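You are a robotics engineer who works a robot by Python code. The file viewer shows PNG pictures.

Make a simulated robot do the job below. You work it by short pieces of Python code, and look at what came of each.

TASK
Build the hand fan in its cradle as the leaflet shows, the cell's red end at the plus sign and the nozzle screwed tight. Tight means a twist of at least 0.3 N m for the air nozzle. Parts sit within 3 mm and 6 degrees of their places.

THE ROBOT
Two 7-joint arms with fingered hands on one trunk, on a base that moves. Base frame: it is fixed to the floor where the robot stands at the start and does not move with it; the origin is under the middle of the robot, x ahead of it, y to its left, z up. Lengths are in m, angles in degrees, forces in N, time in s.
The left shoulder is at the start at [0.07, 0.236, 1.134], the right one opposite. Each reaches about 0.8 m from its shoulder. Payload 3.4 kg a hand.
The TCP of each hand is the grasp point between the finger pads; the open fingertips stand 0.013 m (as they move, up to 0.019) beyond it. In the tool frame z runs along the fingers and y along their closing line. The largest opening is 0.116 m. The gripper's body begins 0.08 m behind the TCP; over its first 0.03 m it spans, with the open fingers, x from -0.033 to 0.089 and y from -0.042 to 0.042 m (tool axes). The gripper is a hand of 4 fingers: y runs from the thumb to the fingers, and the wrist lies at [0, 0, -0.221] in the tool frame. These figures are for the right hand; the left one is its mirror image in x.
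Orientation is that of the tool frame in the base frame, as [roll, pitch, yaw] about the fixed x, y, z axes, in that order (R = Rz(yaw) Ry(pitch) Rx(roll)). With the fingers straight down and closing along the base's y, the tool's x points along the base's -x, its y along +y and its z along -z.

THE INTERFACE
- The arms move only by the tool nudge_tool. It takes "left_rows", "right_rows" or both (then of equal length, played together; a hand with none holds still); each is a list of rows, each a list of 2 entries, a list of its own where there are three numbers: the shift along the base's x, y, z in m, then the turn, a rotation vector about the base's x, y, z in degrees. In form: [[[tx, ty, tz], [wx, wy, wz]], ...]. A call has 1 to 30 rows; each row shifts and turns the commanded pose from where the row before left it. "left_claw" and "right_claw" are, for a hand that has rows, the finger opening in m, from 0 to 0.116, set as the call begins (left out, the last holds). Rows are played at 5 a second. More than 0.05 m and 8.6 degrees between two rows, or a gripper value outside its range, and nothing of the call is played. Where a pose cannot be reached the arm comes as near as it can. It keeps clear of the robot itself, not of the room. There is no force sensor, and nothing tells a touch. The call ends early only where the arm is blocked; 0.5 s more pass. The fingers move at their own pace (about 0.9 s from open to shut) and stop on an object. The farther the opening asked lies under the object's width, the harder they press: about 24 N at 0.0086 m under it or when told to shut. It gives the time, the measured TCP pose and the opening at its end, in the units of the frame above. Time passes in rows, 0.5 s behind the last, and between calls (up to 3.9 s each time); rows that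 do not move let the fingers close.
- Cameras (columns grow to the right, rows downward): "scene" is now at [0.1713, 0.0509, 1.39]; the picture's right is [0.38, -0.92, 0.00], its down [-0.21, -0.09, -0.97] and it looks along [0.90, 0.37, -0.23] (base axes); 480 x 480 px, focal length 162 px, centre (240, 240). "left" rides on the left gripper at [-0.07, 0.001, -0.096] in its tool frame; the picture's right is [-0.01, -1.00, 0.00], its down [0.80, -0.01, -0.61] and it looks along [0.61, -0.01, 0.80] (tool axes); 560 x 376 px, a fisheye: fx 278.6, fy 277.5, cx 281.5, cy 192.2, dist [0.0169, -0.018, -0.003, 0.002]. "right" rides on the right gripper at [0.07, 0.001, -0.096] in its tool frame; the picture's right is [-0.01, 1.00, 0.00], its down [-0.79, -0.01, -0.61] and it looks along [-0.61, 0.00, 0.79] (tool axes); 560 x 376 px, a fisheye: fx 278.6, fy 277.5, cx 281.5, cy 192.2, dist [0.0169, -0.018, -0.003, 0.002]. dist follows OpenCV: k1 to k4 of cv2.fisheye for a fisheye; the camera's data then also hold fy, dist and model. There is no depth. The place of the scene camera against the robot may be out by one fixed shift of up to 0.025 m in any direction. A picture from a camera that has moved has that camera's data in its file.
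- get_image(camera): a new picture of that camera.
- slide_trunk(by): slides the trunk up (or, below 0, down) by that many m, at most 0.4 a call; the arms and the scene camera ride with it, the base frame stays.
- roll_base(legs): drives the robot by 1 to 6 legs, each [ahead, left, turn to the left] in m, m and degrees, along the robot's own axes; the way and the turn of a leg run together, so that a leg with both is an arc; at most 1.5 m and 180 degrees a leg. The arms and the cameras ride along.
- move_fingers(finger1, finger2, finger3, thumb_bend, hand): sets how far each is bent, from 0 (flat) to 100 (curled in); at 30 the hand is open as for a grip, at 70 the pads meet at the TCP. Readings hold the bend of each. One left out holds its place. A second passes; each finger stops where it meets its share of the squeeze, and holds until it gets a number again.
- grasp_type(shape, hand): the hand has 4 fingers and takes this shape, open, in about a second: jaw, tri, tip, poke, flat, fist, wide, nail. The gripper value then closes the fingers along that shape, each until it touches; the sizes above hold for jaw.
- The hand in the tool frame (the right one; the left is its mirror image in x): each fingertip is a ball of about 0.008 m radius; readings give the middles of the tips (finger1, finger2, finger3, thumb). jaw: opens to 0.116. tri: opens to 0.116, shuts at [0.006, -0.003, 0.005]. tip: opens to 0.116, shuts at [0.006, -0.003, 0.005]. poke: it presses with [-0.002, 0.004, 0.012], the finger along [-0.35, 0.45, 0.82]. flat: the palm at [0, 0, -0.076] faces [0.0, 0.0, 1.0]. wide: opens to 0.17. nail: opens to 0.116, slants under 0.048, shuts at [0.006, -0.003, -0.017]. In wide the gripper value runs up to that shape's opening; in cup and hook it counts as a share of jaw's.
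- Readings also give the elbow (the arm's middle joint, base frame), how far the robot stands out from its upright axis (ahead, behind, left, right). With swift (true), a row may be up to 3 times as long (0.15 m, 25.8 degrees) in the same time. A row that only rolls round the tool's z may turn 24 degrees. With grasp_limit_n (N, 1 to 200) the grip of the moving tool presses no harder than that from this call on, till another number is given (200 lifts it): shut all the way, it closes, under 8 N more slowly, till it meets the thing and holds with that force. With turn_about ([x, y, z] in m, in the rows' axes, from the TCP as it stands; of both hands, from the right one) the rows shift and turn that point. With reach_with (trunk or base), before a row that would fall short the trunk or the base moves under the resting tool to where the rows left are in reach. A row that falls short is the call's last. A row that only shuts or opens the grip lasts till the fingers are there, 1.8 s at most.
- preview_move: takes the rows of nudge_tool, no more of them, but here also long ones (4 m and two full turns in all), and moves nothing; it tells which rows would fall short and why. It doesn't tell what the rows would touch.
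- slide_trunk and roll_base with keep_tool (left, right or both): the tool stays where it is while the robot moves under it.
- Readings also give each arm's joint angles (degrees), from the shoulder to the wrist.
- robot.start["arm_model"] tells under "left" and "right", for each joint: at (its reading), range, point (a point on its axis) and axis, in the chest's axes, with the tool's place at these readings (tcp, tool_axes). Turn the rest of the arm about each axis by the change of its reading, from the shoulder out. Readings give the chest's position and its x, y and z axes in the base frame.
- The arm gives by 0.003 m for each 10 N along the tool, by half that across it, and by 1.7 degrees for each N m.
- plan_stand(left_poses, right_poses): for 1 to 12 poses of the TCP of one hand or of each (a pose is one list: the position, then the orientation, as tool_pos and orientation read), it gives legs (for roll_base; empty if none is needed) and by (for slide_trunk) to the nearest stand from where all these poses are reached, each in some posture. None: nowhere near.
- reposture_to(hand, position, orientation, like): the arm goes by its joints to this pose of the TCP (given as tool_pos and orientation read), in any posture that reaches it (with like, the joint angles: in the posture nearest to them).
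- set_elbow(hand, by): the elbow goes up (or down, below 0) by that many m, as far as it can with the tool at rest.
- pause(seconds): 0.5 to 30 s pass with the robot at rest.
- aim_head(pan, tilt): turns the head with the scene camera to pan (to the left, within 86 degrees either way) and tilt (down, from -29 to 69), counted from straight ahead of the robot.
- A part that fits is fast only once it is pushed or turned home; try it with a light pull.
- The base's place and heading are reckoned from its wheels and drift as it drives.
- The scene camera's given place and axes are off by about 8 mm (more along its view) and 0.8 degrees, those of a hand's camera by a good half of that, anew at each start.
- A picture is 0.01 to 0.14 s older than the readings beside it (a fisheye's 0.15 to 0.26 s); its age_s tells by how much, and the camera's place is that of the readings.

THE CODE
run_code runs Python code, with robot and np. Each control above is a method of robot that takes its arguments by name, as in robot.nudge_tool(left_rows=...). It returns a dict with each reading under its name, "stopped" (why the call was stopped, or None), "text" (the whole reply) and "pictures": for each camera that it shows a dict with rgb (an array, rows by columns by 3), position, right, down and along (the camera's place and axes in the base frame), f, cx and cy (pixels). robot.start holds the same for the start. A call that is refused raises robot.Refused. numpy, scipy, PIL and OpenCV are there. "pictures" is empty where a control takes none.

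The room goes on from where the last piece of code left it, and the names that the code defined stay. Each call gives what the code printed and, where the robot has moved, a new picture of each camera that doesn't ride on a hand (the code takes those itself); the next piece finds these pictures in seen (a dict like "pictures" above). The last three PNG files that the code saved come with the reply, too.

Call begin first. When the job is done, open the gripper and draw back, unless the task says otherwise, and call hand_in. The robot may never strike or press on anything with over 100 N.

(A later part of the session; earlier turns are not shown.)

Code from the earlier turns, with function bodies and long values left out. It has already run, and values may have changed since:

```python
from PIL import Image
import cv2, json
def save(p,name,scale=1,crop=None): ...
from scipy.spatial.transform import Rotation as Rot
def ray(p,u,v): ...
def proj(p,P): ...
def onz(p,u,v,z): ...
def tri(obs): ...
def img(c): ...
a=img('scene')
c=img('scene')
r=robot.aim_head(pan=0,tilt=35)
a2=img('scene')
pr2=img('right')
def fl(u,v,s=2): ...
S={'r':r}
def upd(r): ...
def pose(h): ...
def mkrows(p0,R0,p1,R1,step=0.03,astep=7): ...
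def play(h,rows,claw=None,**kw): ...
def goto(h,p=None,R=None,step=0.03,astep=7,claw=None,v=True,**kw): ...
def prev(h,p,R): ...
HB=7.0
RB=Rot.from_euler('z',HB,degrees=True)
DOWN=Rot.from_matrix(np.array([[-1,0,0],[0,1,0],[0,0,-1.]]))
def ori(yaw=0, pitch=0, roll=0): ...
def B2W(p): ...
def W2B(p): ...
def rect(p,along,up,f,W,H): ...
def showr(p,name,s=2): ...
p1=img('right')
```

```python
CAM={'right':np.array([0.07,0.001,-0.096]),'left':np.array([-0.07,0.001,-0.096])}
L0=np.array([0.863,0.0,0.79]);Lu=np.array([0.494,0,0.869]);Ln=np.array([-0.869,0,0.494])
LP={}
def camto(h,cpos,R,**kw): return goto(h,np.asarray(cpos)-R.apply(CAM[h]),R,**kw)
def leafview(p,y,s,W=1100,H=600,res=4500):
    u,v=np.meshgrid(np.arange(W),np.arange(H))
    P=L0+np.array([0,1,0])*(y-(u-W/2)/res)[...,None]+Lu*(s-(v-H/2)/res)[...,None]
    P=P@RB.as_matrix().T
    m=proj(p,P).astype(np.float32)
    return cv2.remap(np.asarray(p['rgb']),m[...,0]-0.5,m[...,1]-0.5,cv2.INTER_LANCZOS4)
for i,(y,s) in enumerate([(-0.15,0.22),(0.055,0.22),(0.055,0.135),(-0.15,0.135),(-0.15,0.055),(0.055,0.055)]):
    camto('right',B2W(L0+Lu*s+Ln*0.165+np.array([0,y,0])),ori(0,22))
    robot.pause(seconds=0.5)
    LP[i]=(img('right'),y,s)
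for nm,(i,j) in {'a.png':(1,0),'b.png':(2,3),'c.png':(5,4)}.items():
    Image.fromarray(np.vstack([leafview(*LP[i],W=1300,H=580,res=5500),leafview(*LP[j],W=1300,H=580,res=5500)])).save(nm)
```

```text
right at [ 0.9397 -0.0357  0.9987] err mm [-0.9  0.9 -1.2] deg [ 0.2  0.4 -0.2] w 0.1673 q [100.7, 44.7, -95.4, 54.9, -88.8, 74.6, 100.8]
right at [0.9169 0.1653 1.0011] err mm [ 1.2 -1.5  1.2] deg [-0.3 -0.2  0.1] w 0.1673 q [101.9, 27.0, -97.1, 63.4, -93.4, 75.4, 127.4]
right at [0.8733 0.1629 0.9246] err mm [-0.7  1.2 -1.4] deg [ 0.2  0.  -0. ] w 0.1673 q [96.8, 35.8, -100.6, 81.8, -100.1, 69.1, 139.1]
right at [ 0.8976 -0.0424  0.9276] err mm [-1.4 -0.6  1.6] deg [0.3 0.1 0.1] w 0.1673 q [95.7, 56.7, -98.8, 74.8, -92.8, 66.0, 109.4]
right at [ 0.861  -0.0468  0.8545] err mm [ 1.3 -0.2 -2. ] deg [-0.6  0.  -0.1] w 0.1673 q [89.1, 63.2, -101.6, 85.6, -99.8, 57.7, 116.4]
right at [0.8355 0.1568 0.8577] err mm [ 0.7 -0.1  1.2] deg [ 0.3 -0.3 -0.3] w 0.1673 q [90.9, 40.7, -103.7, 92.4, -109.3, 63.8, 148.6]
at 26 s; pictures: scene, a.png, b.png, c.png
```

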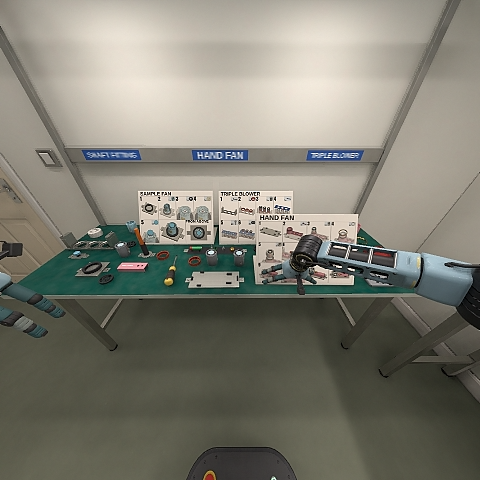

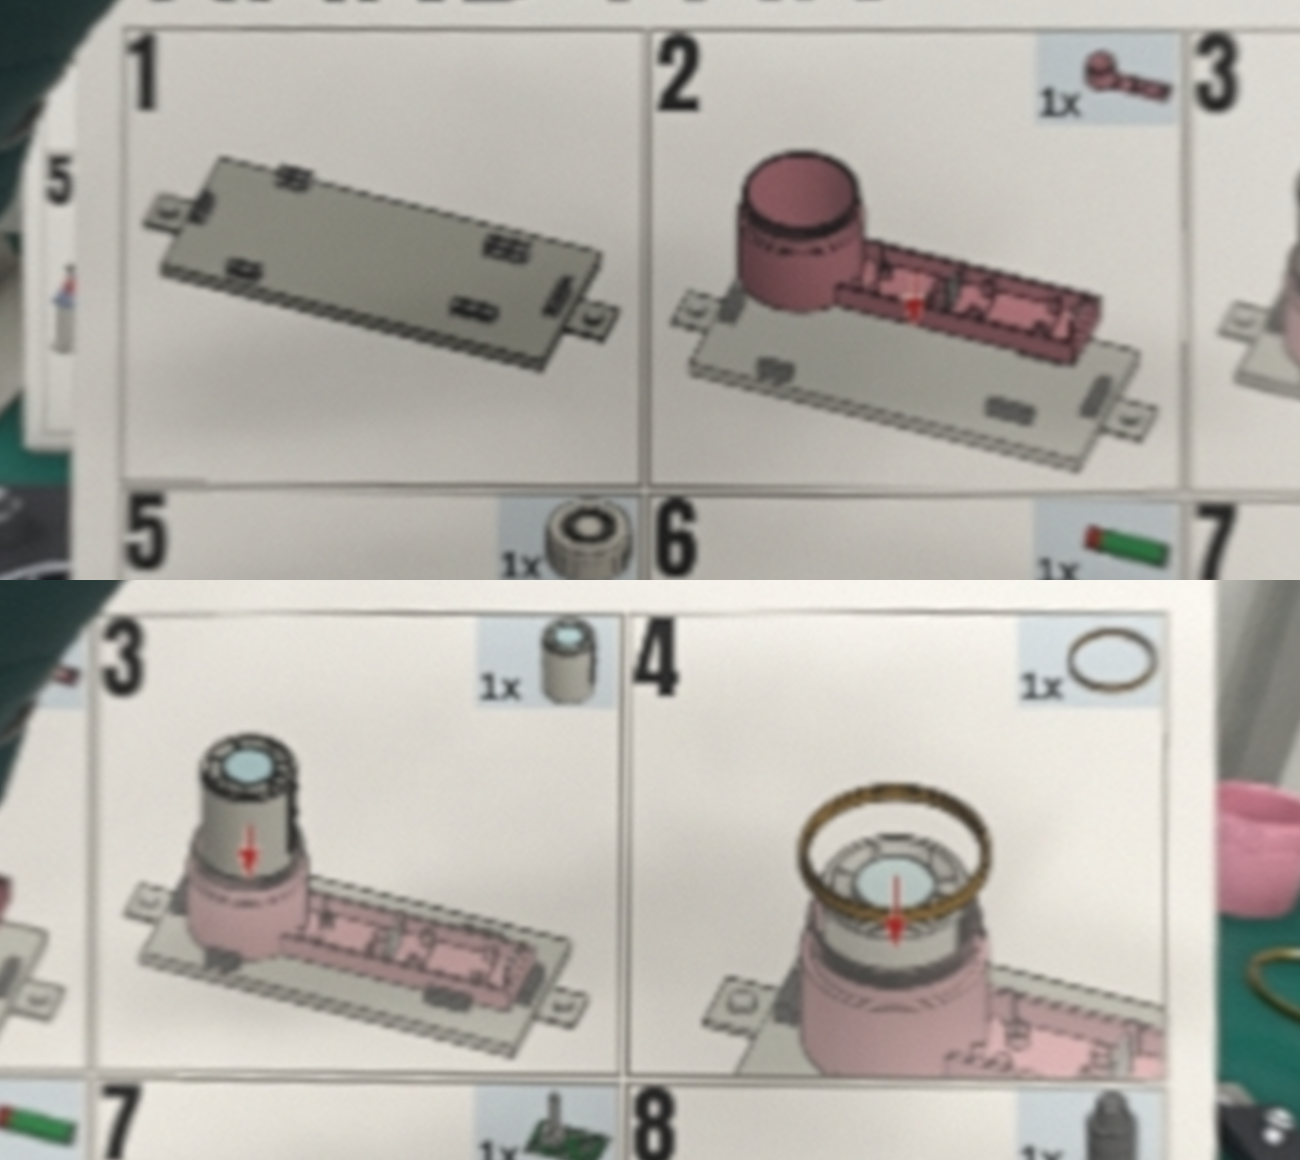

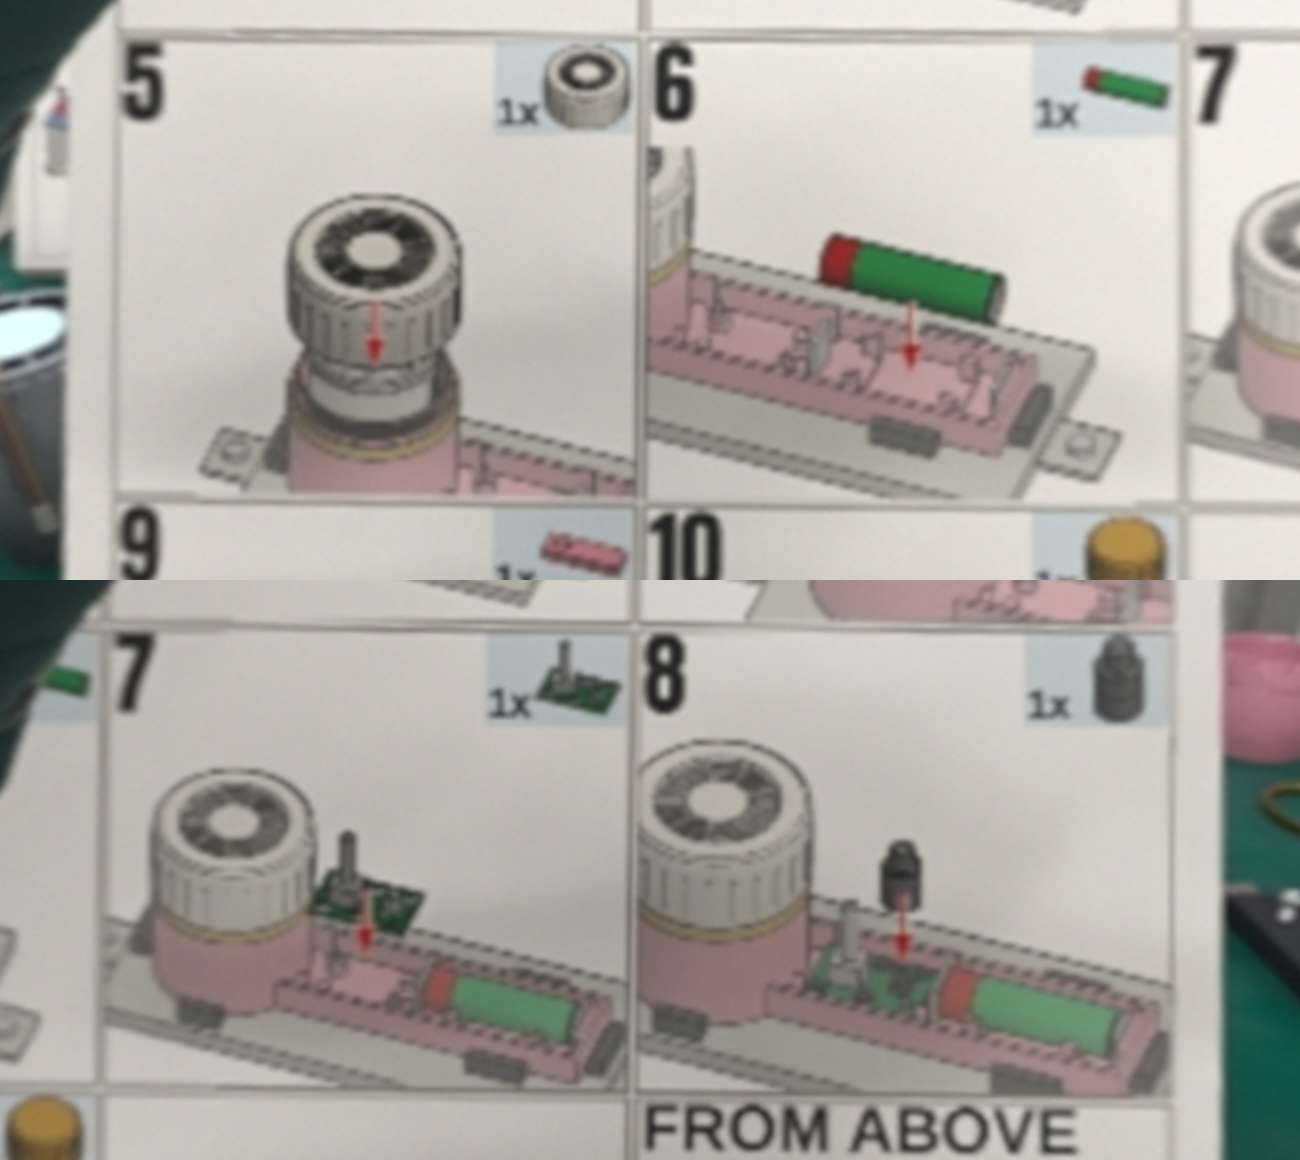

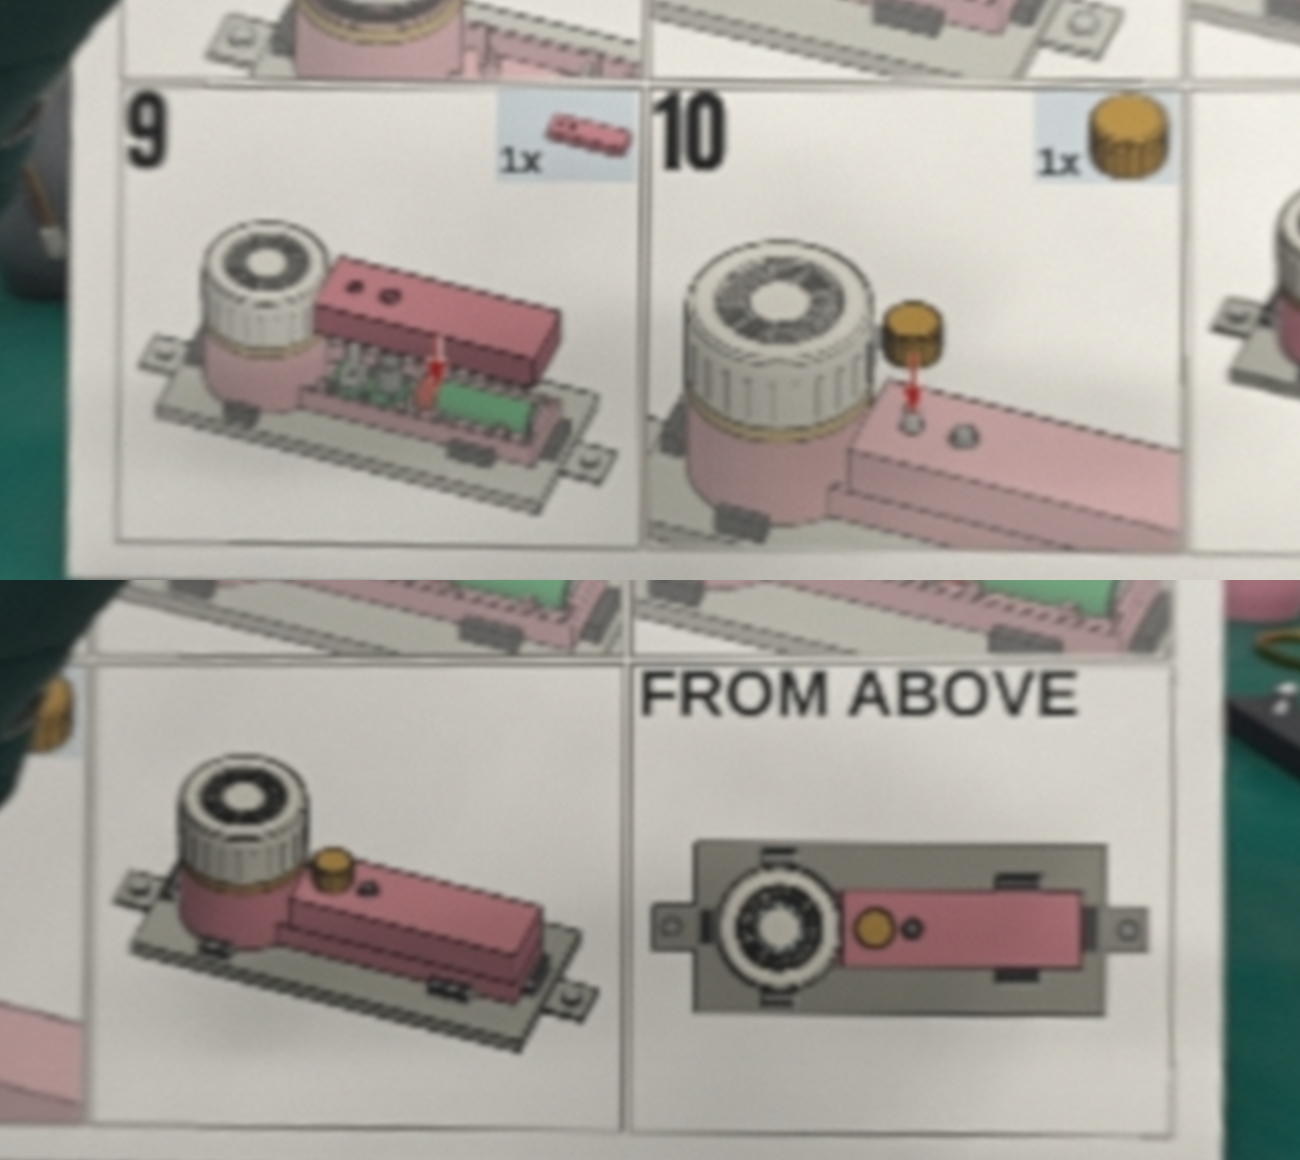

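```python
goto('right',B2W([0.72,0.15,1.02]),ori(0,0))
upd(robot.slide_trunk(by=0.12))
r=upd(robot.roll_base(legs=[[0.17,0.15,0]]))
print(r['text'])
print(W2B(pose('right')[0]))
goto('right',B2W([0.96,0.36,1.02]),ori(0,-5))
robot.pause(seconds=0.5)
p2=img('right'); showr(p2,'a.png')
```

```text
right at [0.6953 0.2388 1.0217] err mm [-1.1  2.2  1.7] deg [ 0.  -0.1  0.1] w 0.1673 q [105.5, 29.8, -90.2, 95.8, -75.9, 95.9, 156.6]
time_s: 32.5
left_tool_pos: [0.6489, 0.9091, 1.1557]
left_orientation: [-179.8, -0.3, -172.8]
left_gripper_width: 0.116
left_shape: jaw
left_bend: [30.0, 30.0, 30.0, 30.0]
left_fingertips: [[-0.0191, 0.0663, 0.0051], [0.0195, 0.0662, 0.0055], [0.0189, -0.0658, 0.0043], [-0.0196, -0.0656, 0.0056]]
left_joint angles: [-61.4, 80.8, 88.2, 118.4, 99.3, -115.4, 111.3]
left_elbow: [0.3752, 0.9472, 1.2424]
right_tool_pos: [0.8503, 0.4122, 1.1405]
right_orientation: [-179.9, -0.4, -172.7]
right_gripper_width: 0.1673
right_shape: wide
right_bend: [0.0, 0.0, 0.0, 3.0]
right_fingertips: [[0.0192, 0.0928, -0.0118], [-0.019, 0.0928, -0.012], [-0.0194, -0.0941, -0.0117], [0.0186, -0.0944, -0.0138]]
right_joint angles: [106.9, 29.7, -91.2, 95.5, -74.5, 95.7, 156.3]
right_elbow: [0.7364, 0.1297, 1.3269]
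trunk travel left (down, up): [-0.759, 0.181]
robot x, y, heading: [0.3842, 0.4308, 7.3]
stands out: [0.509, 0.263, 0.572, 0.405]
chest position: [0.3875, 0.4363, 1.2525]
chest axes: [[0.992, 0.126, -0.0037], [-0.126, 0.992, -0.0024], [0.0034, 0.0028, 1.0]]
head pan, tilt: [0.0, 35.0]
[0.8942 0.3055 1.1405]
right at [0.9071 0.4717 1.0188] err mm [-1.9 -2.6 -1.2] deg [-0.1 -0.4 -0.1] w 0.1673 q [93.4, 10.9, -97.5, 66.3, -80.4, 87.8, 145.0]
at 35 s; pictures: scene, a.png
```

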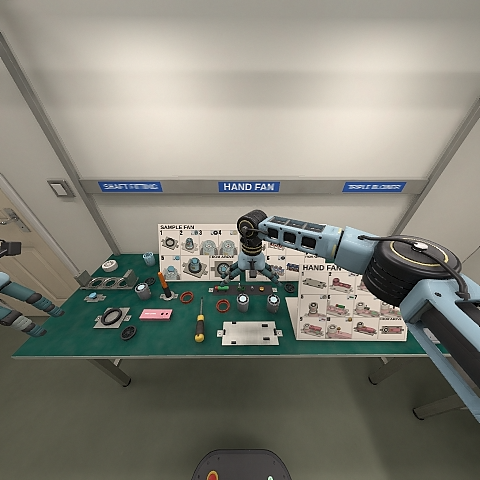

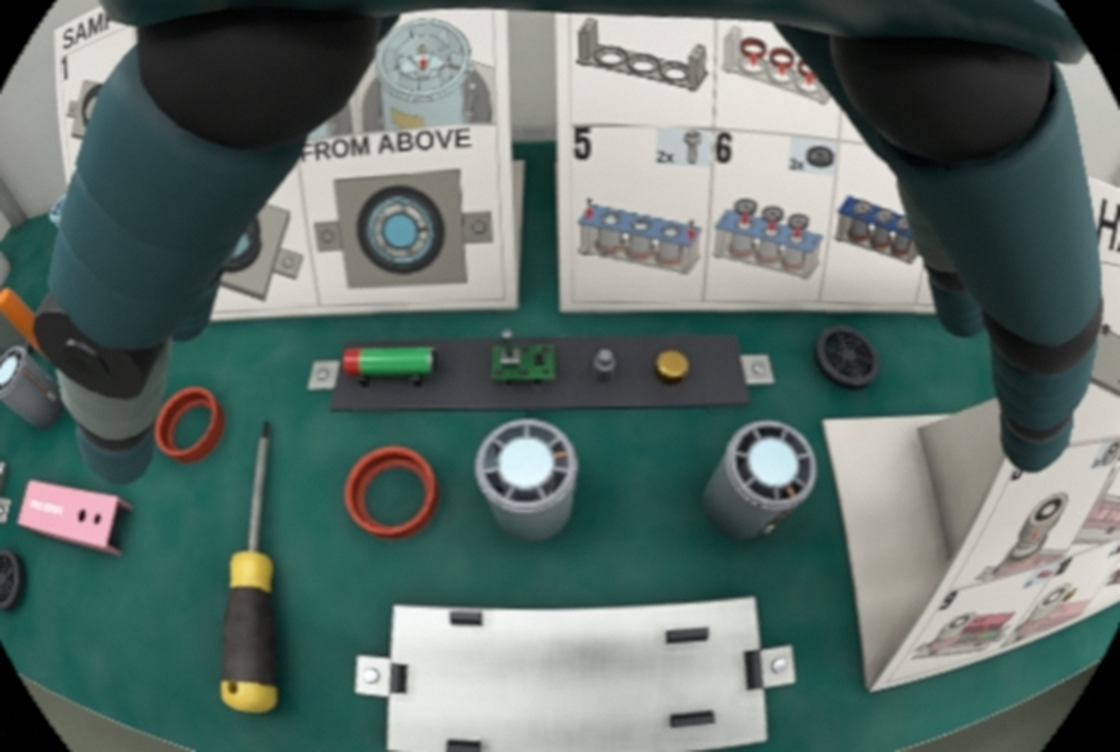

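```python
from PIL import ImageDraw
def top(p,cx,cy,z,hw=0.1,hh=0.07,res=6000,grid=0.01,marks=None):
    W=int(2*hw*res);H=int(2*hh*res)
    u,v=np.meshgrid(np.arange(W),np.arange(H))
    P=np.stack([cx-(v-H/2)/res,cy-(u-W/2)/res,np.full(u.shape,z)],-1)@RB.as_matrix().T
    m=proj(p,P).astype(np.float32)
    im=Image.fromarray(cv2.remap(np.asarray(p['rgb']),m[...,0]-0.5,m[...,1]-0.5,cv2.INTER_CUBIC))
    d=ImageDraw.Draw(im)
    if grid:
        for x in np.arange(np.ceil((cx-hh)/grid)*grid,cx+hh,grid):
            vv=H/2-(x-cx)*res; d.line([(0,vv),(10,vv)],fill='yellow'); d.text((12,vv-5),'%.3f'%x,fill='yellow')
            for y in np.arange(np.ceil((cy-hw)/grid)*grid,cy+hw,grid):
                uu=W/2-(y-cy)*res; d.ellipse([uu-1,vv-1,uu+1,vv+1],fill='yellow')
        for y in np.arange(np.ceil((cy-hw)/grid)*grid,cy+hw,grid):
            uu=W/2-(y-cy)*res; d.line([(uu,0),(uu,10)],fill='yellow'); d.text((uu-14,12),'%.3f'%y,fill='yellow')
    for mk in (marks or []):
        uu=W/2-(mk[1]-cy)*res; vv=H/2-(mk[0]-cx)*res
        if len(mk)>2: rr=mk[2]*res; d.ellipse([uu-rr,vv-rr,uu+rr,vv+rr],outline='cyan')
        d.line([(uu-6,vv),(uu+6,vv)],fill='cyan'); d.line([(uu,vv-6),(uu,vv+6)],fill='cyan')
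    return im
def snap(h):
    upd(robot.pause(seconds=0.5)); return img(h)
goto('right',B2W([0.82,0.30,1.08]),ori(0,0))
upd(robot.grasp_type(shape='wide',hand='left'))
print(prev('left',B2W([0.95,0.80,1.06]),ori(0,30)))
goto('left',B2W([0.97,0.80,1.06]),ori(0,25))
p3=snap('left'); save(p3,'a.png',2)
goto('left',B2W([1.10,0.90,1.04]),ori(0,35))
p4=snap('left'); save(p4,'b.png',2)
```

```text
right at [0.7756 0.3978 1.0814] err mm [-1.7  0.1  1.4] deg [ 0.3  0.2 -0. ] w 0.1673 q [102.6, 37.3, -93.5, 116.7, -78.9, 88.9, 169.2]
every row is in reach
left fingertips at the last pose, as now bent (base frame): [[0.844, 1.0, 1.08], [0.812, 0.996, 1.061], [0.834, 0.815, 1.061], [0.866, 0.816, 1.082]]
left at [0.8631 0.9106 1.06  ] err mm [-2.2 -1.7  0. ] deg [-0.2  0.2 -0.2] w 0.169 q [-49.9, 104.1, 45.8, 101.2, 88.1, -60.3, 114.1]
left at [0.9851 1.0271 1.0405] err mm [ 3.  -0.2  0.5] deg [-0.3  0.1  0.1] w 0.169 q [-66.4, 134.3, 26.4, 49.3, 149.1, -36.5, 66.8]
at 43 s; pictures: scene, a.png, b.png
```

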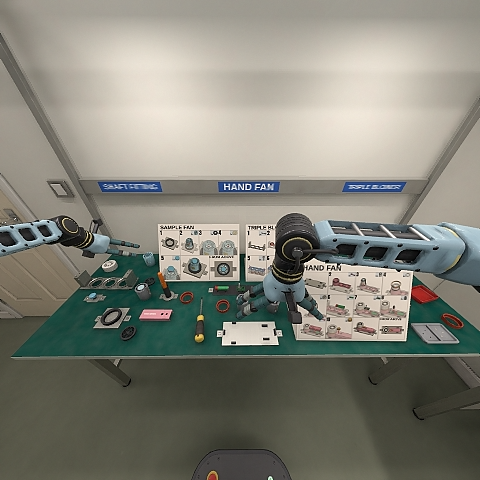

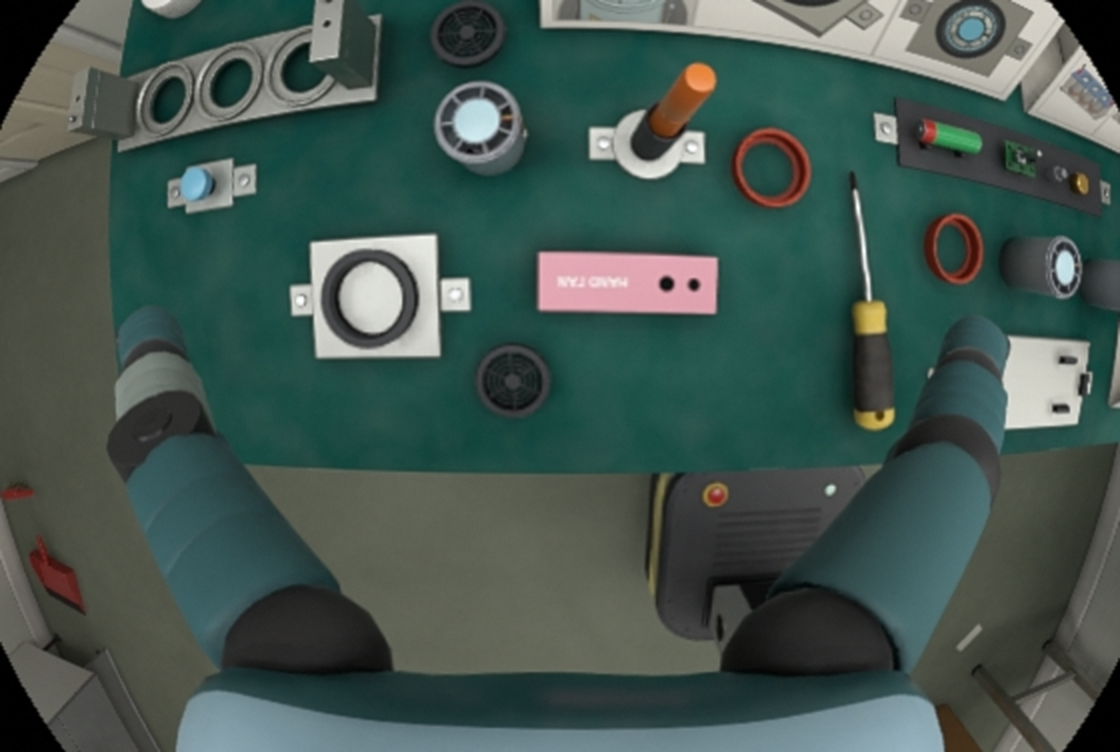

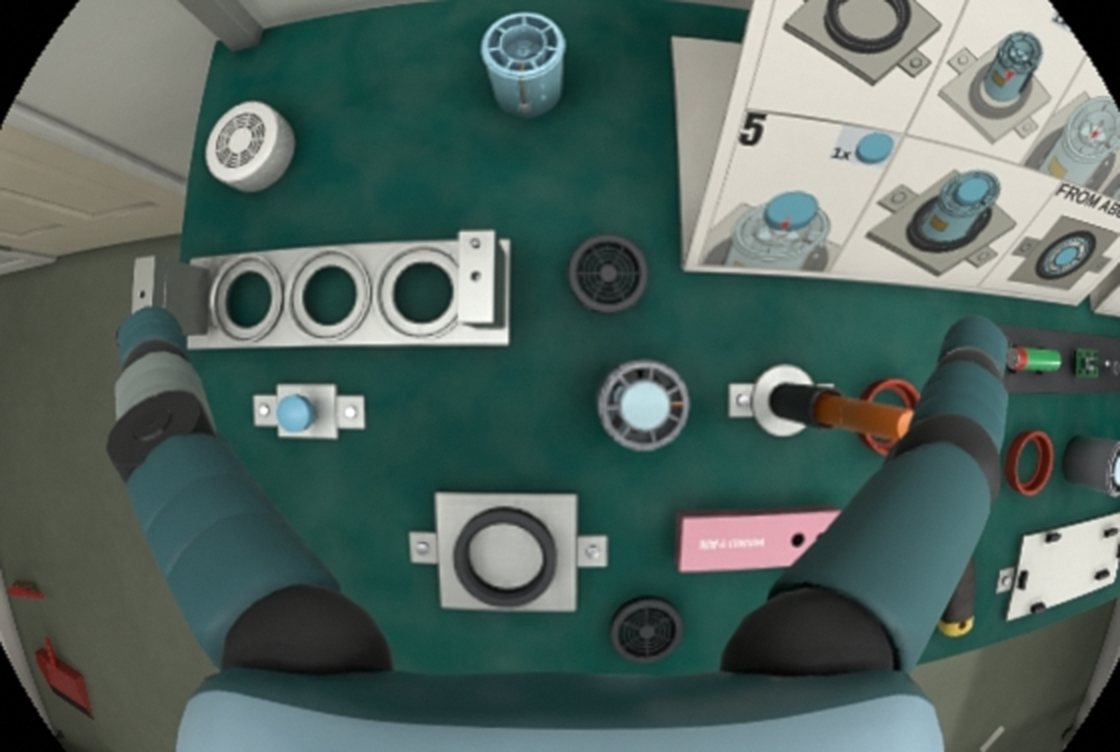

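```python
for nm,(h1,h2) in {'mot3':((477,121),(645,405)),'grille':((512,381),(647,632)),'cover':((539,253),(680,514)),'grille2':((467,33),(608,272)),'cap':((195,184),(294,411)),'sticktop':((700,78),(905,422))}.items():
    X,e=tri([(p3,h1[0]/2,h1[1]/2),(p4,h2[0]/2,h2[1]/2)]); print(nm,W2B(X),e)
print('nozzle',W2B(onz(p4,240/2,142/2,0.82)))
goto('left',B2W([0.72,0.75,1.12]),ori(0,10))
goto('right',B2W([0.76,0.15,1.17]),ori(0,0))
r=upd(robot.roll_base(legs=[[0.0,-0.55,0]]))
print(r['robot x, y, heading'],W2B(pose('right')[0]))
goto('right',B2W([1.0,-0.36,1.15]),ori(0,0))
p5=snap('right'); showr(p5,'a.png')
```

```text
mot3 [1.08   0.8514 0.836 ] [[-0.1, -0.1], [0.1, 0.1]]
grille [0.9044 0.8345 0.7818] [[-0.2, 0.0], [0.2, -0.0]]
cover [0.9972 0.8148 0.7795] [[-0.2, -0.1], [0.1, 0.1]]
grille2 [1.1668 0.8693 0.7791] [[0.0, -0.3], [-0.1, 0.3]]
cap [1.0679 1.0942 0.7867] [[0.2, -0.3], [-0.2, 0.3]]
sticktop [1.0793 0.7368 0.929 ] [[-0.2, -0.0], [0.2, 0.0]]
nozzle [1.2645 1.1344 0.82  ]
left at [0.6208 0.8328 1.121 ] err mm [-2.4  0.6  1. ] deg [ 0.3 -0.1  0.2] w 0.169 q [46.2, 134.3, -36.8, 143.8, 117.7, -67.6, 111.0]
right at [0.7383 0.243  1.1696] err mm [ 2.2  1.5 -0.4] deg [ 0.   0.  -0.1] w 0.1673 q [112.8, 70.4, -84.1, 131.1, -65.7, 105.0, 154.5]
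[0.4504, -0.1021, 7.4] [ 0.7674 -0.3933  1.1695]
right at [ 1.0364 -0.2318  1.1517] err mm [-0.   3.6  1.7] deg [-0.  -0.   0.2] w 0.1673 q [104.8, 33.0, -91.2, 69.5, -80.7, 100.6, 127.4]
at 56 s; pictures: scene, a.png
```

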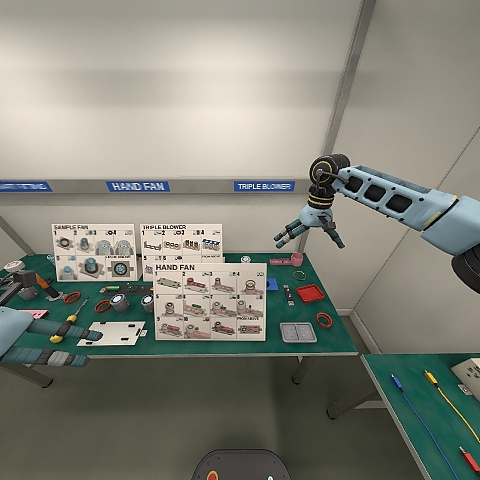

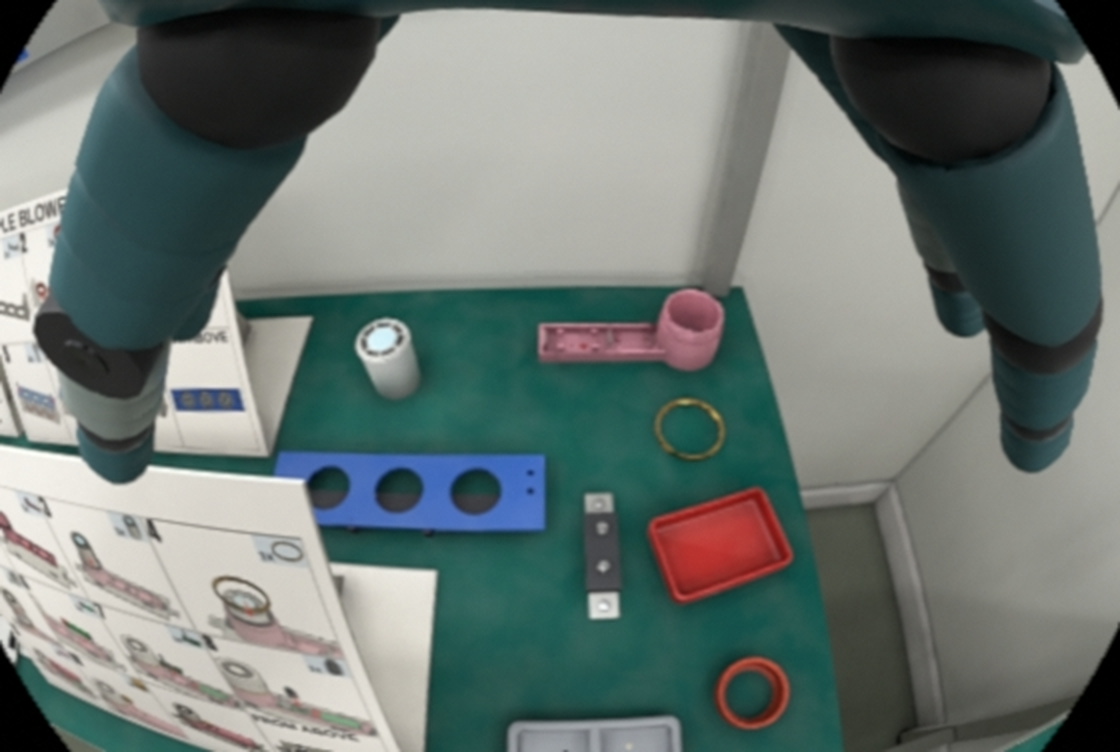

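```python
ZT=0.778
for nm,(u,v,z) in {'head':(690,345,ZT),'hend':(540,345,ZT),'ring':(689,428,ZT),'motor':(396,378,ZT),'corner':(742,287,ZT)}.items():
    print(nm,W2B(onz(p5,*fl(u,v),z)))
def P6(p,R): return list(map(float,p))+R.as_euler('xyz',degrees=True).tolist()
print(robot.plan_stand(right_poses=[P6(B2W([1.33,-0.42,0.80]),ori(90)),P6(B2W([1.33,-0.42,0.95]),ori(90))])['text'])
goto('left',B2W([0.70,0.25,1.12]),ori(0,0))
pl=snap('left'); save(pl,'a.png',2)
upd(robot.aim_head(pan=0,tilt=69)); save(img('scene'),'b.png',2)
```

```text
head [ 1.3186 -0.5058  0.778 ]
hend [ 1.3191 -0.3391  0.778 ]
ring [ 1.211  -0.4887  0.778 ]
motor [ 1.2747 -0.1848  0.778 ]
corner [ 1.4133 -0.5894  0.778 ]
legs: [[0.375, 0.0, 0.0]]
by: -0.1
left at [0.6631 0.3348 1.1205] err mm [-1.2  1.4  0.5] deg [-0.1 -0.4  0.2] w 0.169 q [43.3, 134.0, -39.3, 135.3, 120.6, -77.0, 101.7]
at 59 s; pictures: scene, a.png, b.png
```

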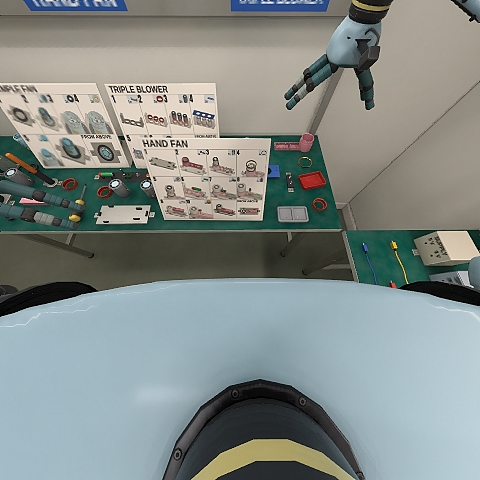

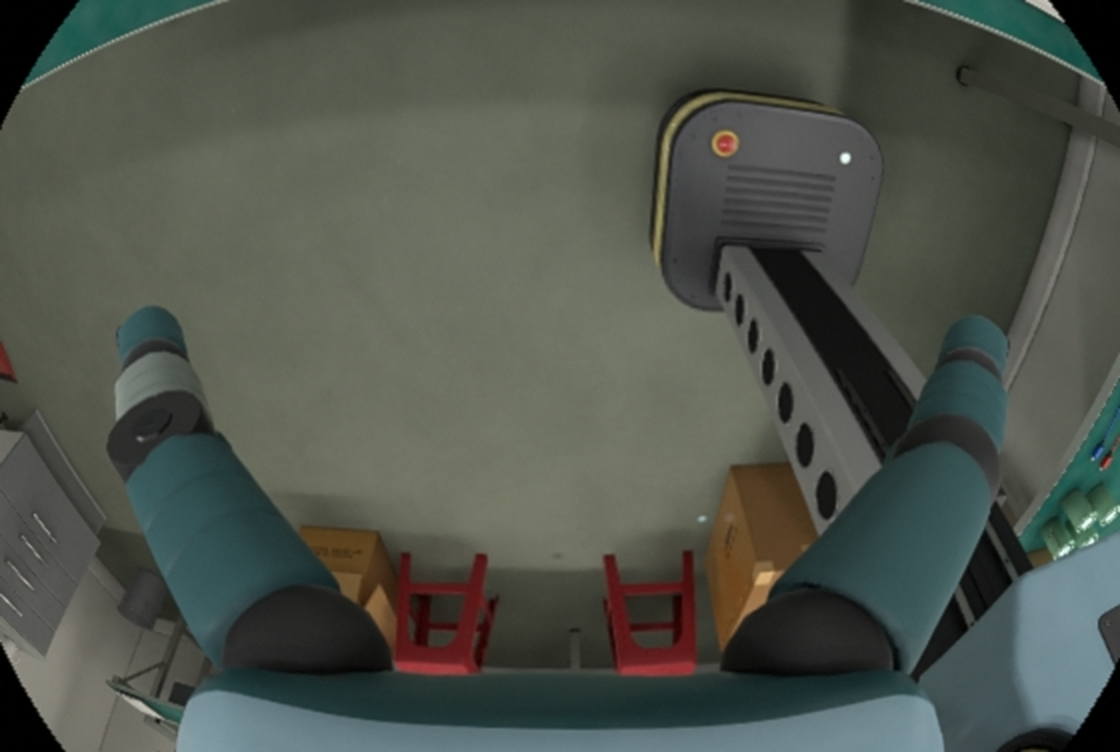

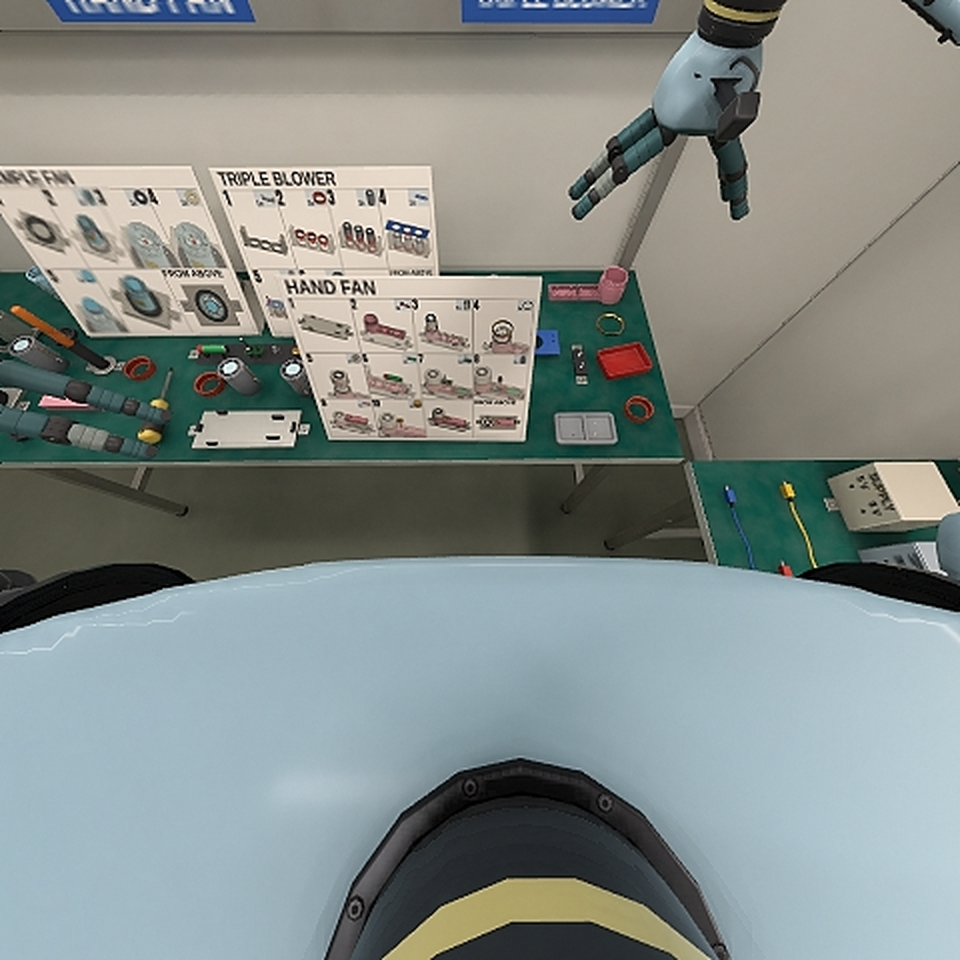

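```python
upd(robot.aim_head(pan=0,tilt=40))
goto('left',B2W([0.70,0.25,1.06]),ori(35,-25))
pl2=snap('left'); Image.fromarray(pl2['rgb'][::-1,::-1]).resize((1120,752),Image.LANCZOS).save('a.png')
print(S['r']['text'])
print(W2B(pl2['position']))
```

```text
left at [0.6667 0.3338 1.0589] err mm [ 2.4  0.4 -1.1] deg [-0.2  0.4 -0. ] w 0.169 q [16.1, 118.5, -31.8, 116.6, 127.7, -85.6, 131.0]
time_s: 63.7
left_tool_pos: [0.6668, 0.3338, 1.0589]
left_orientation: [179.9, -25.4, -138.0]
left_gripper_width: 0.169
left_shape: wide
left_bend: [0.0, 0.0, 0.0, 0.0]
left_fingertips: [[-0.0189, 0.0938, -0.013], [0.0188, 0.0944, -0.0124], [0.0185, -0.0931, -0.0124], [-0.0198, -0.0941, -0.014]]
left_joint angles: [16.1, 118.5, -31.8, 116.6, 127.7, -85.6, 131.0]
left_elbow: [0.4553, 0.3864, 1.3687]
right_tool_pos: [1.0366, -0.2314, 1.1517]
right_orientation: [-180.0, 0.0, -172.8]
right_gripper_width: 0.1673
right_shape: wide
right_bend: [0.0, 0.0, 0.0, 3.0]
right_fingertips: [[0.0192, 0.0928, -0.0118], [-0.019, 0.0928, -0.012], [-0.0194, -0.0941, -0.0117], [0.0186, -0.0944, -0.0138]]
right_joint angles: [104.8, 33.1, -91.2, 69.7, -80.7, 100.6, 127.5]
right_elbow: [0.8039, -0.4238, 1.3113]
trunk travel left (down, up): [-0.76, 0.18]
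robot x, y, heading: [0.452, -0.1016, 7.3]
stands out: [0.613, 0.263, 0.551, 0.425]
chest position: [0.4553, -0.1024, 1.2502]
chest axes: [[0.9917, 0.1285, -0.0024], [-0.1285, 0.9917, -0.0008], [0.0023, 0.0011, 1.0]]
head pan, tilt: [0.0, 39.9]
[0.7859 0.31   1.1167]
at 64 s; pictures: scene, a.png
```

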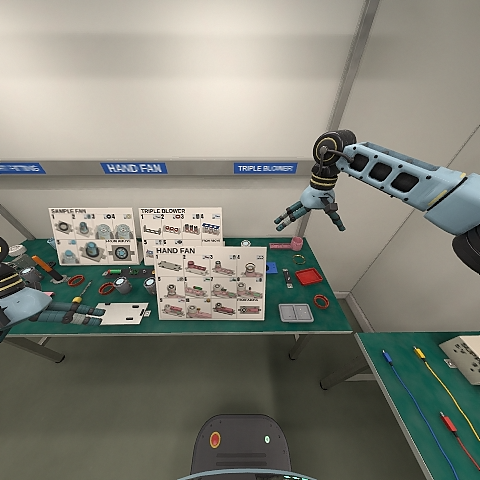

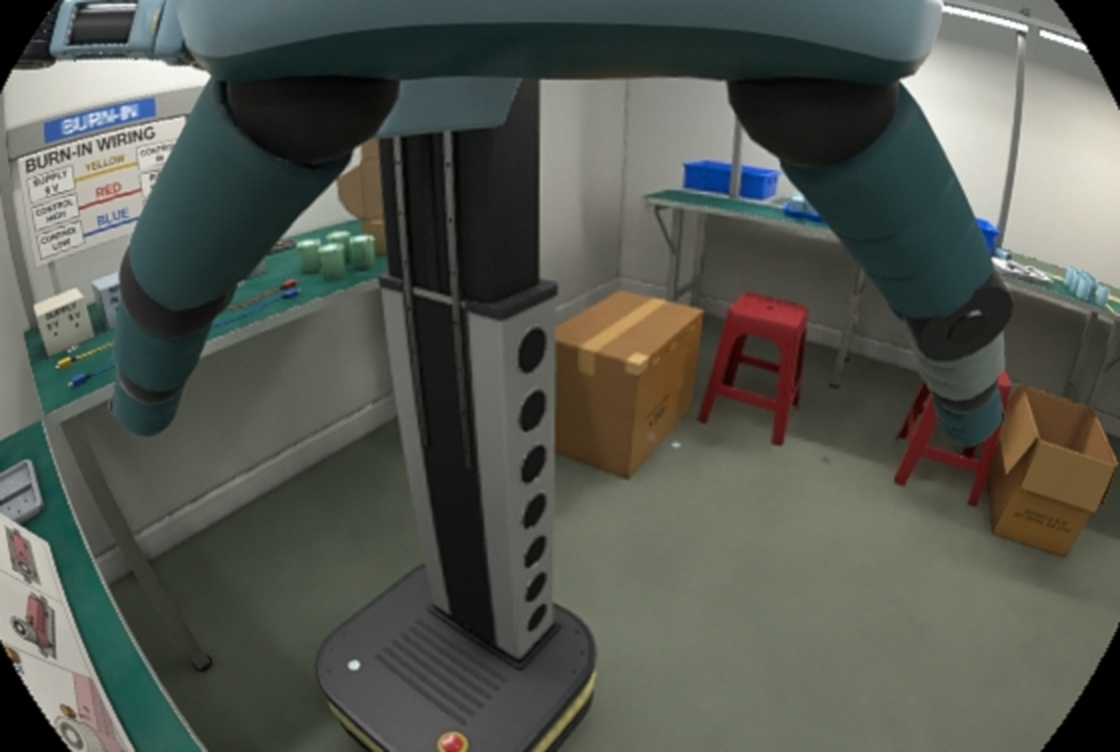

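```python
c0=W2B([0.452,-0.1016,0]); print(c0)
def ony(p,u,v,y):
    d=W2B(ray(p,u,v)); o=W2B(p['position']); return o+d*(y-o[1])/d[1]
print('column corner',tri([(pl2,*fl(521,661)),(pl,724/2,247/2)]))
X=tri([(pl2,*fl(521,661)),(pl,724/2,247/2)])[0]; print(W2B(X)-c0)
for y in [0.05,0.1,0.15]:
    print(y,ony(pl2,*fl(504,125),c0[1]+y)-c0, ony(pl2,*fl(378,137),c0[1]+y)-c0, ony(pl2,*fl(503,312),c0[1]+y)-c0)
print(W2B(onz(pl2,*fl(203,665),0)),W2B(onz(pl,962/2,75/2,0)))
```

```text
[ 0.4362 -0.1559  0.    ]
column corner (array([ 0.359 , -0.027 ,  0.2139]), [[0.2, 0.2], [-0.3, -0.1]])
[-0.0832  0.0854  0.2139]
0.05 [-0.1344  0.05    1.0904] [0.0389 0.05   1.0909] [-0.1254  0.05    0.8671]
0.1 [-0.0762  0.1     1.0936] [0.0762 0.1    1.094 ] [-0.0683  0.1     0.8971]
0.15 [-0.018   0.15    1.0967] [0.1136 0.15   1.0971] [-0.0112  0.15    0.9271]
[ 0.8049 -0.7117  0.    ] [ 0.7992 -0.7129  0.    ]
at 64 s; pictures: none, as the robot has not moved
```

```python
sc=img('scene'); save(sc,'a.png',3,(80,120,360,340))
print(W2B(tri([(a,284/2,347/2),(c,600/2,380/2),(a2,385/2,320/2),(sc,102,175)])[0]))
goto('left',B2W([0.62,0.30,1.24]),ori(0,35))
goto('right',B2W([0.82,-0.42,1.15]),ori(0,0))
r=upd(robot.roll_base(legs=[[0.31,0,0]]))
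print(r['text'])
print(W2B(pose('right')[0]),W2B(pose('left')[0]),W2B(r['chest position']))
p6=snap('right'); showr(p6,'b.png')
```

```text
[1.3515 0.4745 1.1987]
left at [0.5768 0.3718 1.2409] err mm [-2.  -1.5  0.9] deg [ 0.4 -0.3  0. ] w 0.169 q [111.8, 146.9, -52.5, 135.1, 119.7, -101.9, 84.7]
right at [ 0.8646 -0.3182  1.1482] err mm [-0.5 -1.3 -1.8] deg [-0.1 -0.1 -0.4] w 0.1673 q [107.7, 70.3, -87.1, 121.5, -74.5, 103.4, 143.9]
time_s: 70.1
left_tool_pos: [0.8783, 0.4138, 1.2405]
left_orientation: [179.7, 35.0, -172.8]
left_gripper_width: 0.169
left_shape: wide
left_bend: [0.0, 0.0, 0.0, 0.0]
left_fingertips: [[-0.0189, 0.0938, -0.013], [0.0188, 0.0944, -0.0124], [0.0185, -0.0931, -0.0124], [-0.0198, -0.0941, -0.014]]
left_joint angles: [111.7, 147.1, -52.2, 135.0, 119.9, -102.2, 84.6]
left_elbow: [0.5609, 0.3175, 1.1912]
right_tool_pos: [1.1713, -0.2747, 1.148]
right_orientation: [-179.9, -0.3, -173.0]
right_gripper_width: 0.1673
right_shape: wide
right_bend: [0.0, 0.0, 0.0, 3.0]
right_fingertips: [[0.0192, 0.0928, -0.0118], [-0.019, 0.0928, -0.012], [-0.0194, -0.0941, -0.0117], [0.0186, -0.0944, -0.0138]]
right_joint angles: [107.8, 70.5, -87.0, 121.7, -74.2, 103.6, 144.1]
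right_elbow: [0.9972, -0.5176, 1.2917]
trunk travel left (down, up): [-0.761, 0.179]
robot x, y, heading: [0.7525, -0.0631, 7.8]
stands out: [0.435, 0.263, 0.56, 0.549]
chest position: [0.7594, -0.0606, 1.2542]
chest axes: [[0.991, 0.1338, -0.0047], [-0.1338, 0.991, -0.0002], [0.0046, 0.0008, 1.0]]
head pan, tilt: [0.0, 39.9]
[ 1.1291 -0.4154  1.148 ] [0.9222 0.3037 1.2405] [ 0.7464 -0.1527  1.2542]
at 71 s; pictures: scene, a.png, b.png
```

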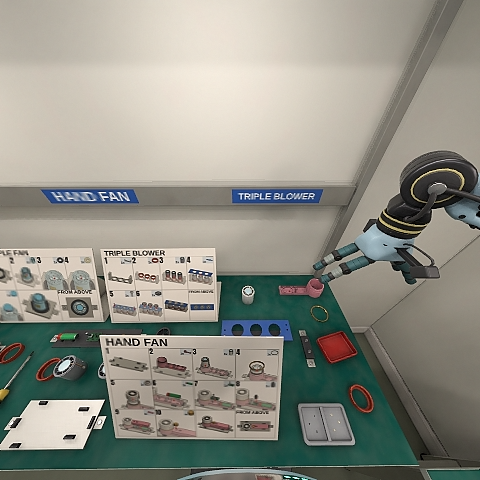

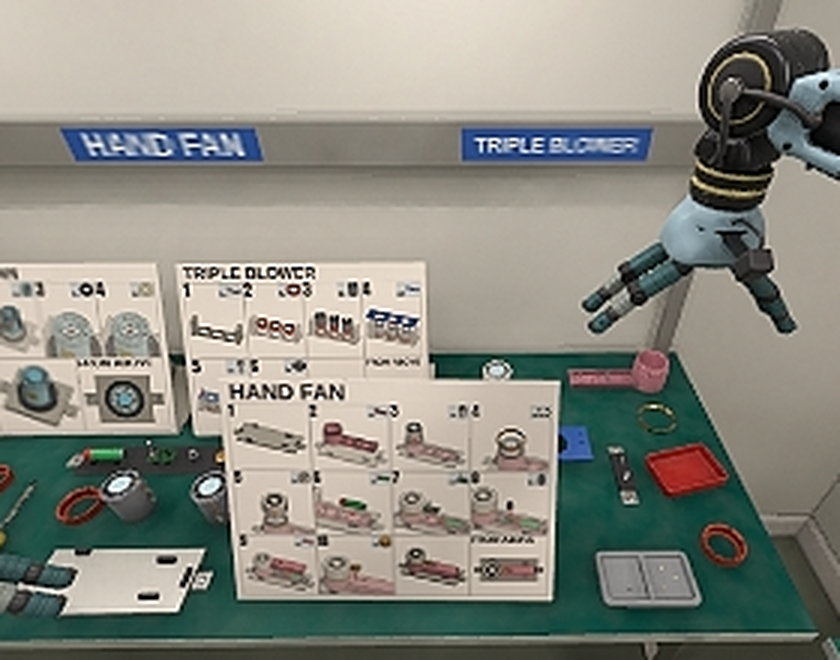

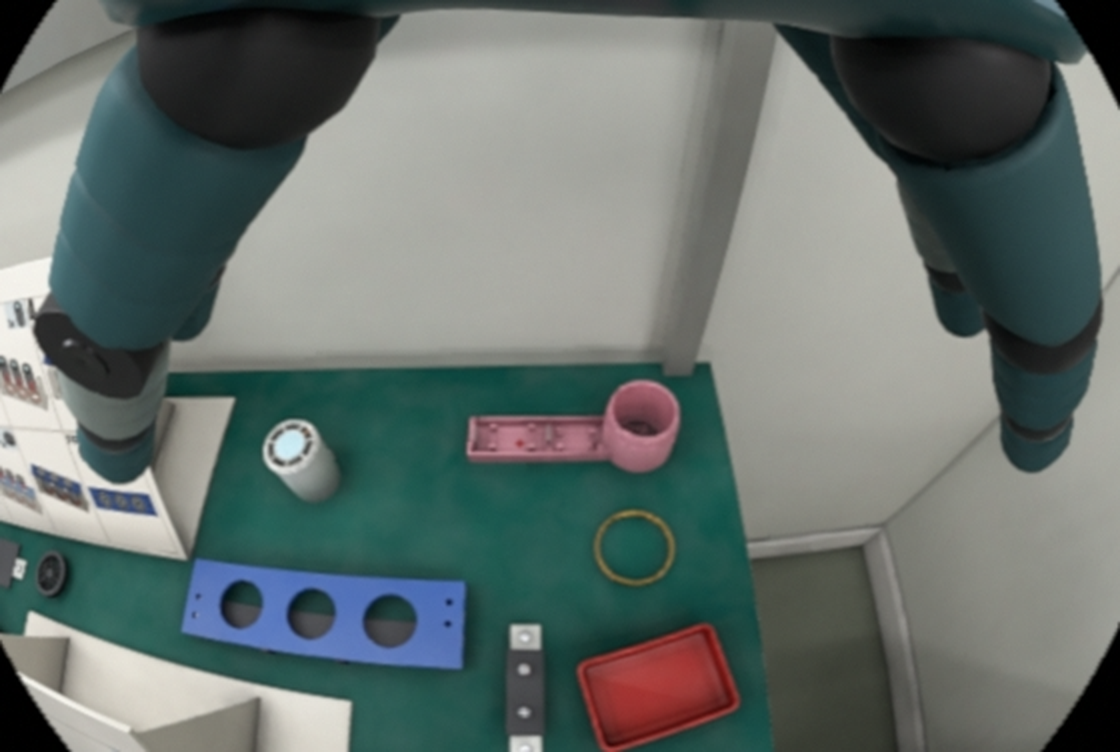

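```python
sc2=img('scene')
print(W2B(tri([(sc,234,173.7),(sc2,232,203)])[0]),W2B(tri([(sc,80+652/3,120+129/3),(sc2,323,189.5)])[0]))
def snap(h):
    r=upd(robot.pause(seconds=0.5)); p=dict(img(h)); p['tp'],p['tR']=pose(h); p['h']=h; p['tips']=np.array(r[h+'_fingertips']); p['q']=r[h+'_joint angles']; return p
CV=[]
for pos,o in [([1.13,-0.42,1.0],(0,0,0)),([1.13,-0.43,0.93],(0,-15,0)),([1.20,-0.42,0.93],(0,-20,0)),([1.17,-0.46,0.95],(45,-10,0)),([1.20,-0.47,0.94],(90,0,0)),([1.20,-0.44,0.92],(90,-15,0)),([1.24,-0.44,0.94],(135,0,0)),([1.22,-0.43,0.93],(180,0,0)),([1.22,-0.43,0.92],(180,-20,0))]:
    t=prev('right',B2W(pos),ori(*o))
    if not t.startswith('every'): print(pos,o,t); continue
    goto('right',B2W(pos),ori(*o))
    CV.append(snap('right'))
def sheet(ims,cols,name):
    ims=[Image.fromarray(i) if isinstance(i,np.ndarray) else i for i in ims]
    w=max(i.width for i in ims);h=max(i.height for i in ims);rows=(len(ims)+cols-1)//cols
    o=Image.new('RGB',(w*cols,h*rows))
    for k,i in enumerate(ims): o.paste(i,((k%cols)*w,(k//cols)*h))
    o.save(name)
sheet([p['rgb'][::-1,::-1] for p in CV],3,'a.png')
```

```text
[ 1.4249 -0.1185  1.1862] [ 1.436  -0.4247  1.2329]
right at [ 1.1714 -0.2809  0.9976] err mm [-1.4 -1.7 -2.4] deg [-0.1 -0.   0. ] w 0.1673 q [90.0, 73.7, -96.7, 125.3, -94.0, 84.6, 142.5]
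right at [ 1.175  -0.287   0.9317] err mm [1.  2.1 1.7] deg [0.1 0.  0.1] w 0.1673 q [82.8, 62.7, -101.1, 106.4, -87.6, 84.7, 133.9]
right at [ 1.2416 -0.2696  0.9318] err mm [-0.6  1.   1.8] deg [-0.2 -0.   0.1] w 0.1673 q [83.7, 46.6, -101.5, 81.1, -80.4, 89.9, 124.3]
right at [ 1.216  -0.3161  0.9491] err mm [-1.3 -2.1 -0.9] deg [-0.   0.3 -0.3] w 0.1673 q [87.3, 63.2, -102.2, 105.6, -95.2, 86.3, 89.2]
right at [ 1.2474 -0.3198  0.9409] err mm [-0.9  0.5  0.9] deg [0.1 0.2 0.4] w 0.1673 q [84.8, 66.4, -100.8, 102.6, -95.5, 75.2, 37.4]
right at [ 1.2443 -0.2896  0.9211] err mm [-0.4  0.9  1.1] deg [ 0.1 -0.3 -0.1] w 0.1673 q [85.0, 54.1, -104.8, 104.0, -107.1, 84.3, 54.3]
right at [ 1.2833 -0.2865  0.9388] err mm [-1.1 -0.9 -1.2] deg [-0.3 -0.   0.2] w 0.1673 q [84.9, 56.7, -99.5, 93.5, -93.8, 76.6, -6.9]
right at [ 1.2639 -0.2778  0.9292] err mm [ 0.6  0.3 -0.8] deg [-0.2  0.2 -0.3] w 0.1673 q [85.1, 58.0, -101.6, 98.6, -95.1, 75.1, -47.6]
right at [ 1.2624 -0.2776  0.9197] err mm [-0.9  0.5 -0.3] deg [0.3 0.  0. ] w 0.1673 q [81.6, 69.1, -103.8, 116.1, -120.0, 59.9, -32.8]
at 91 s; pictures: scene, a.png
```

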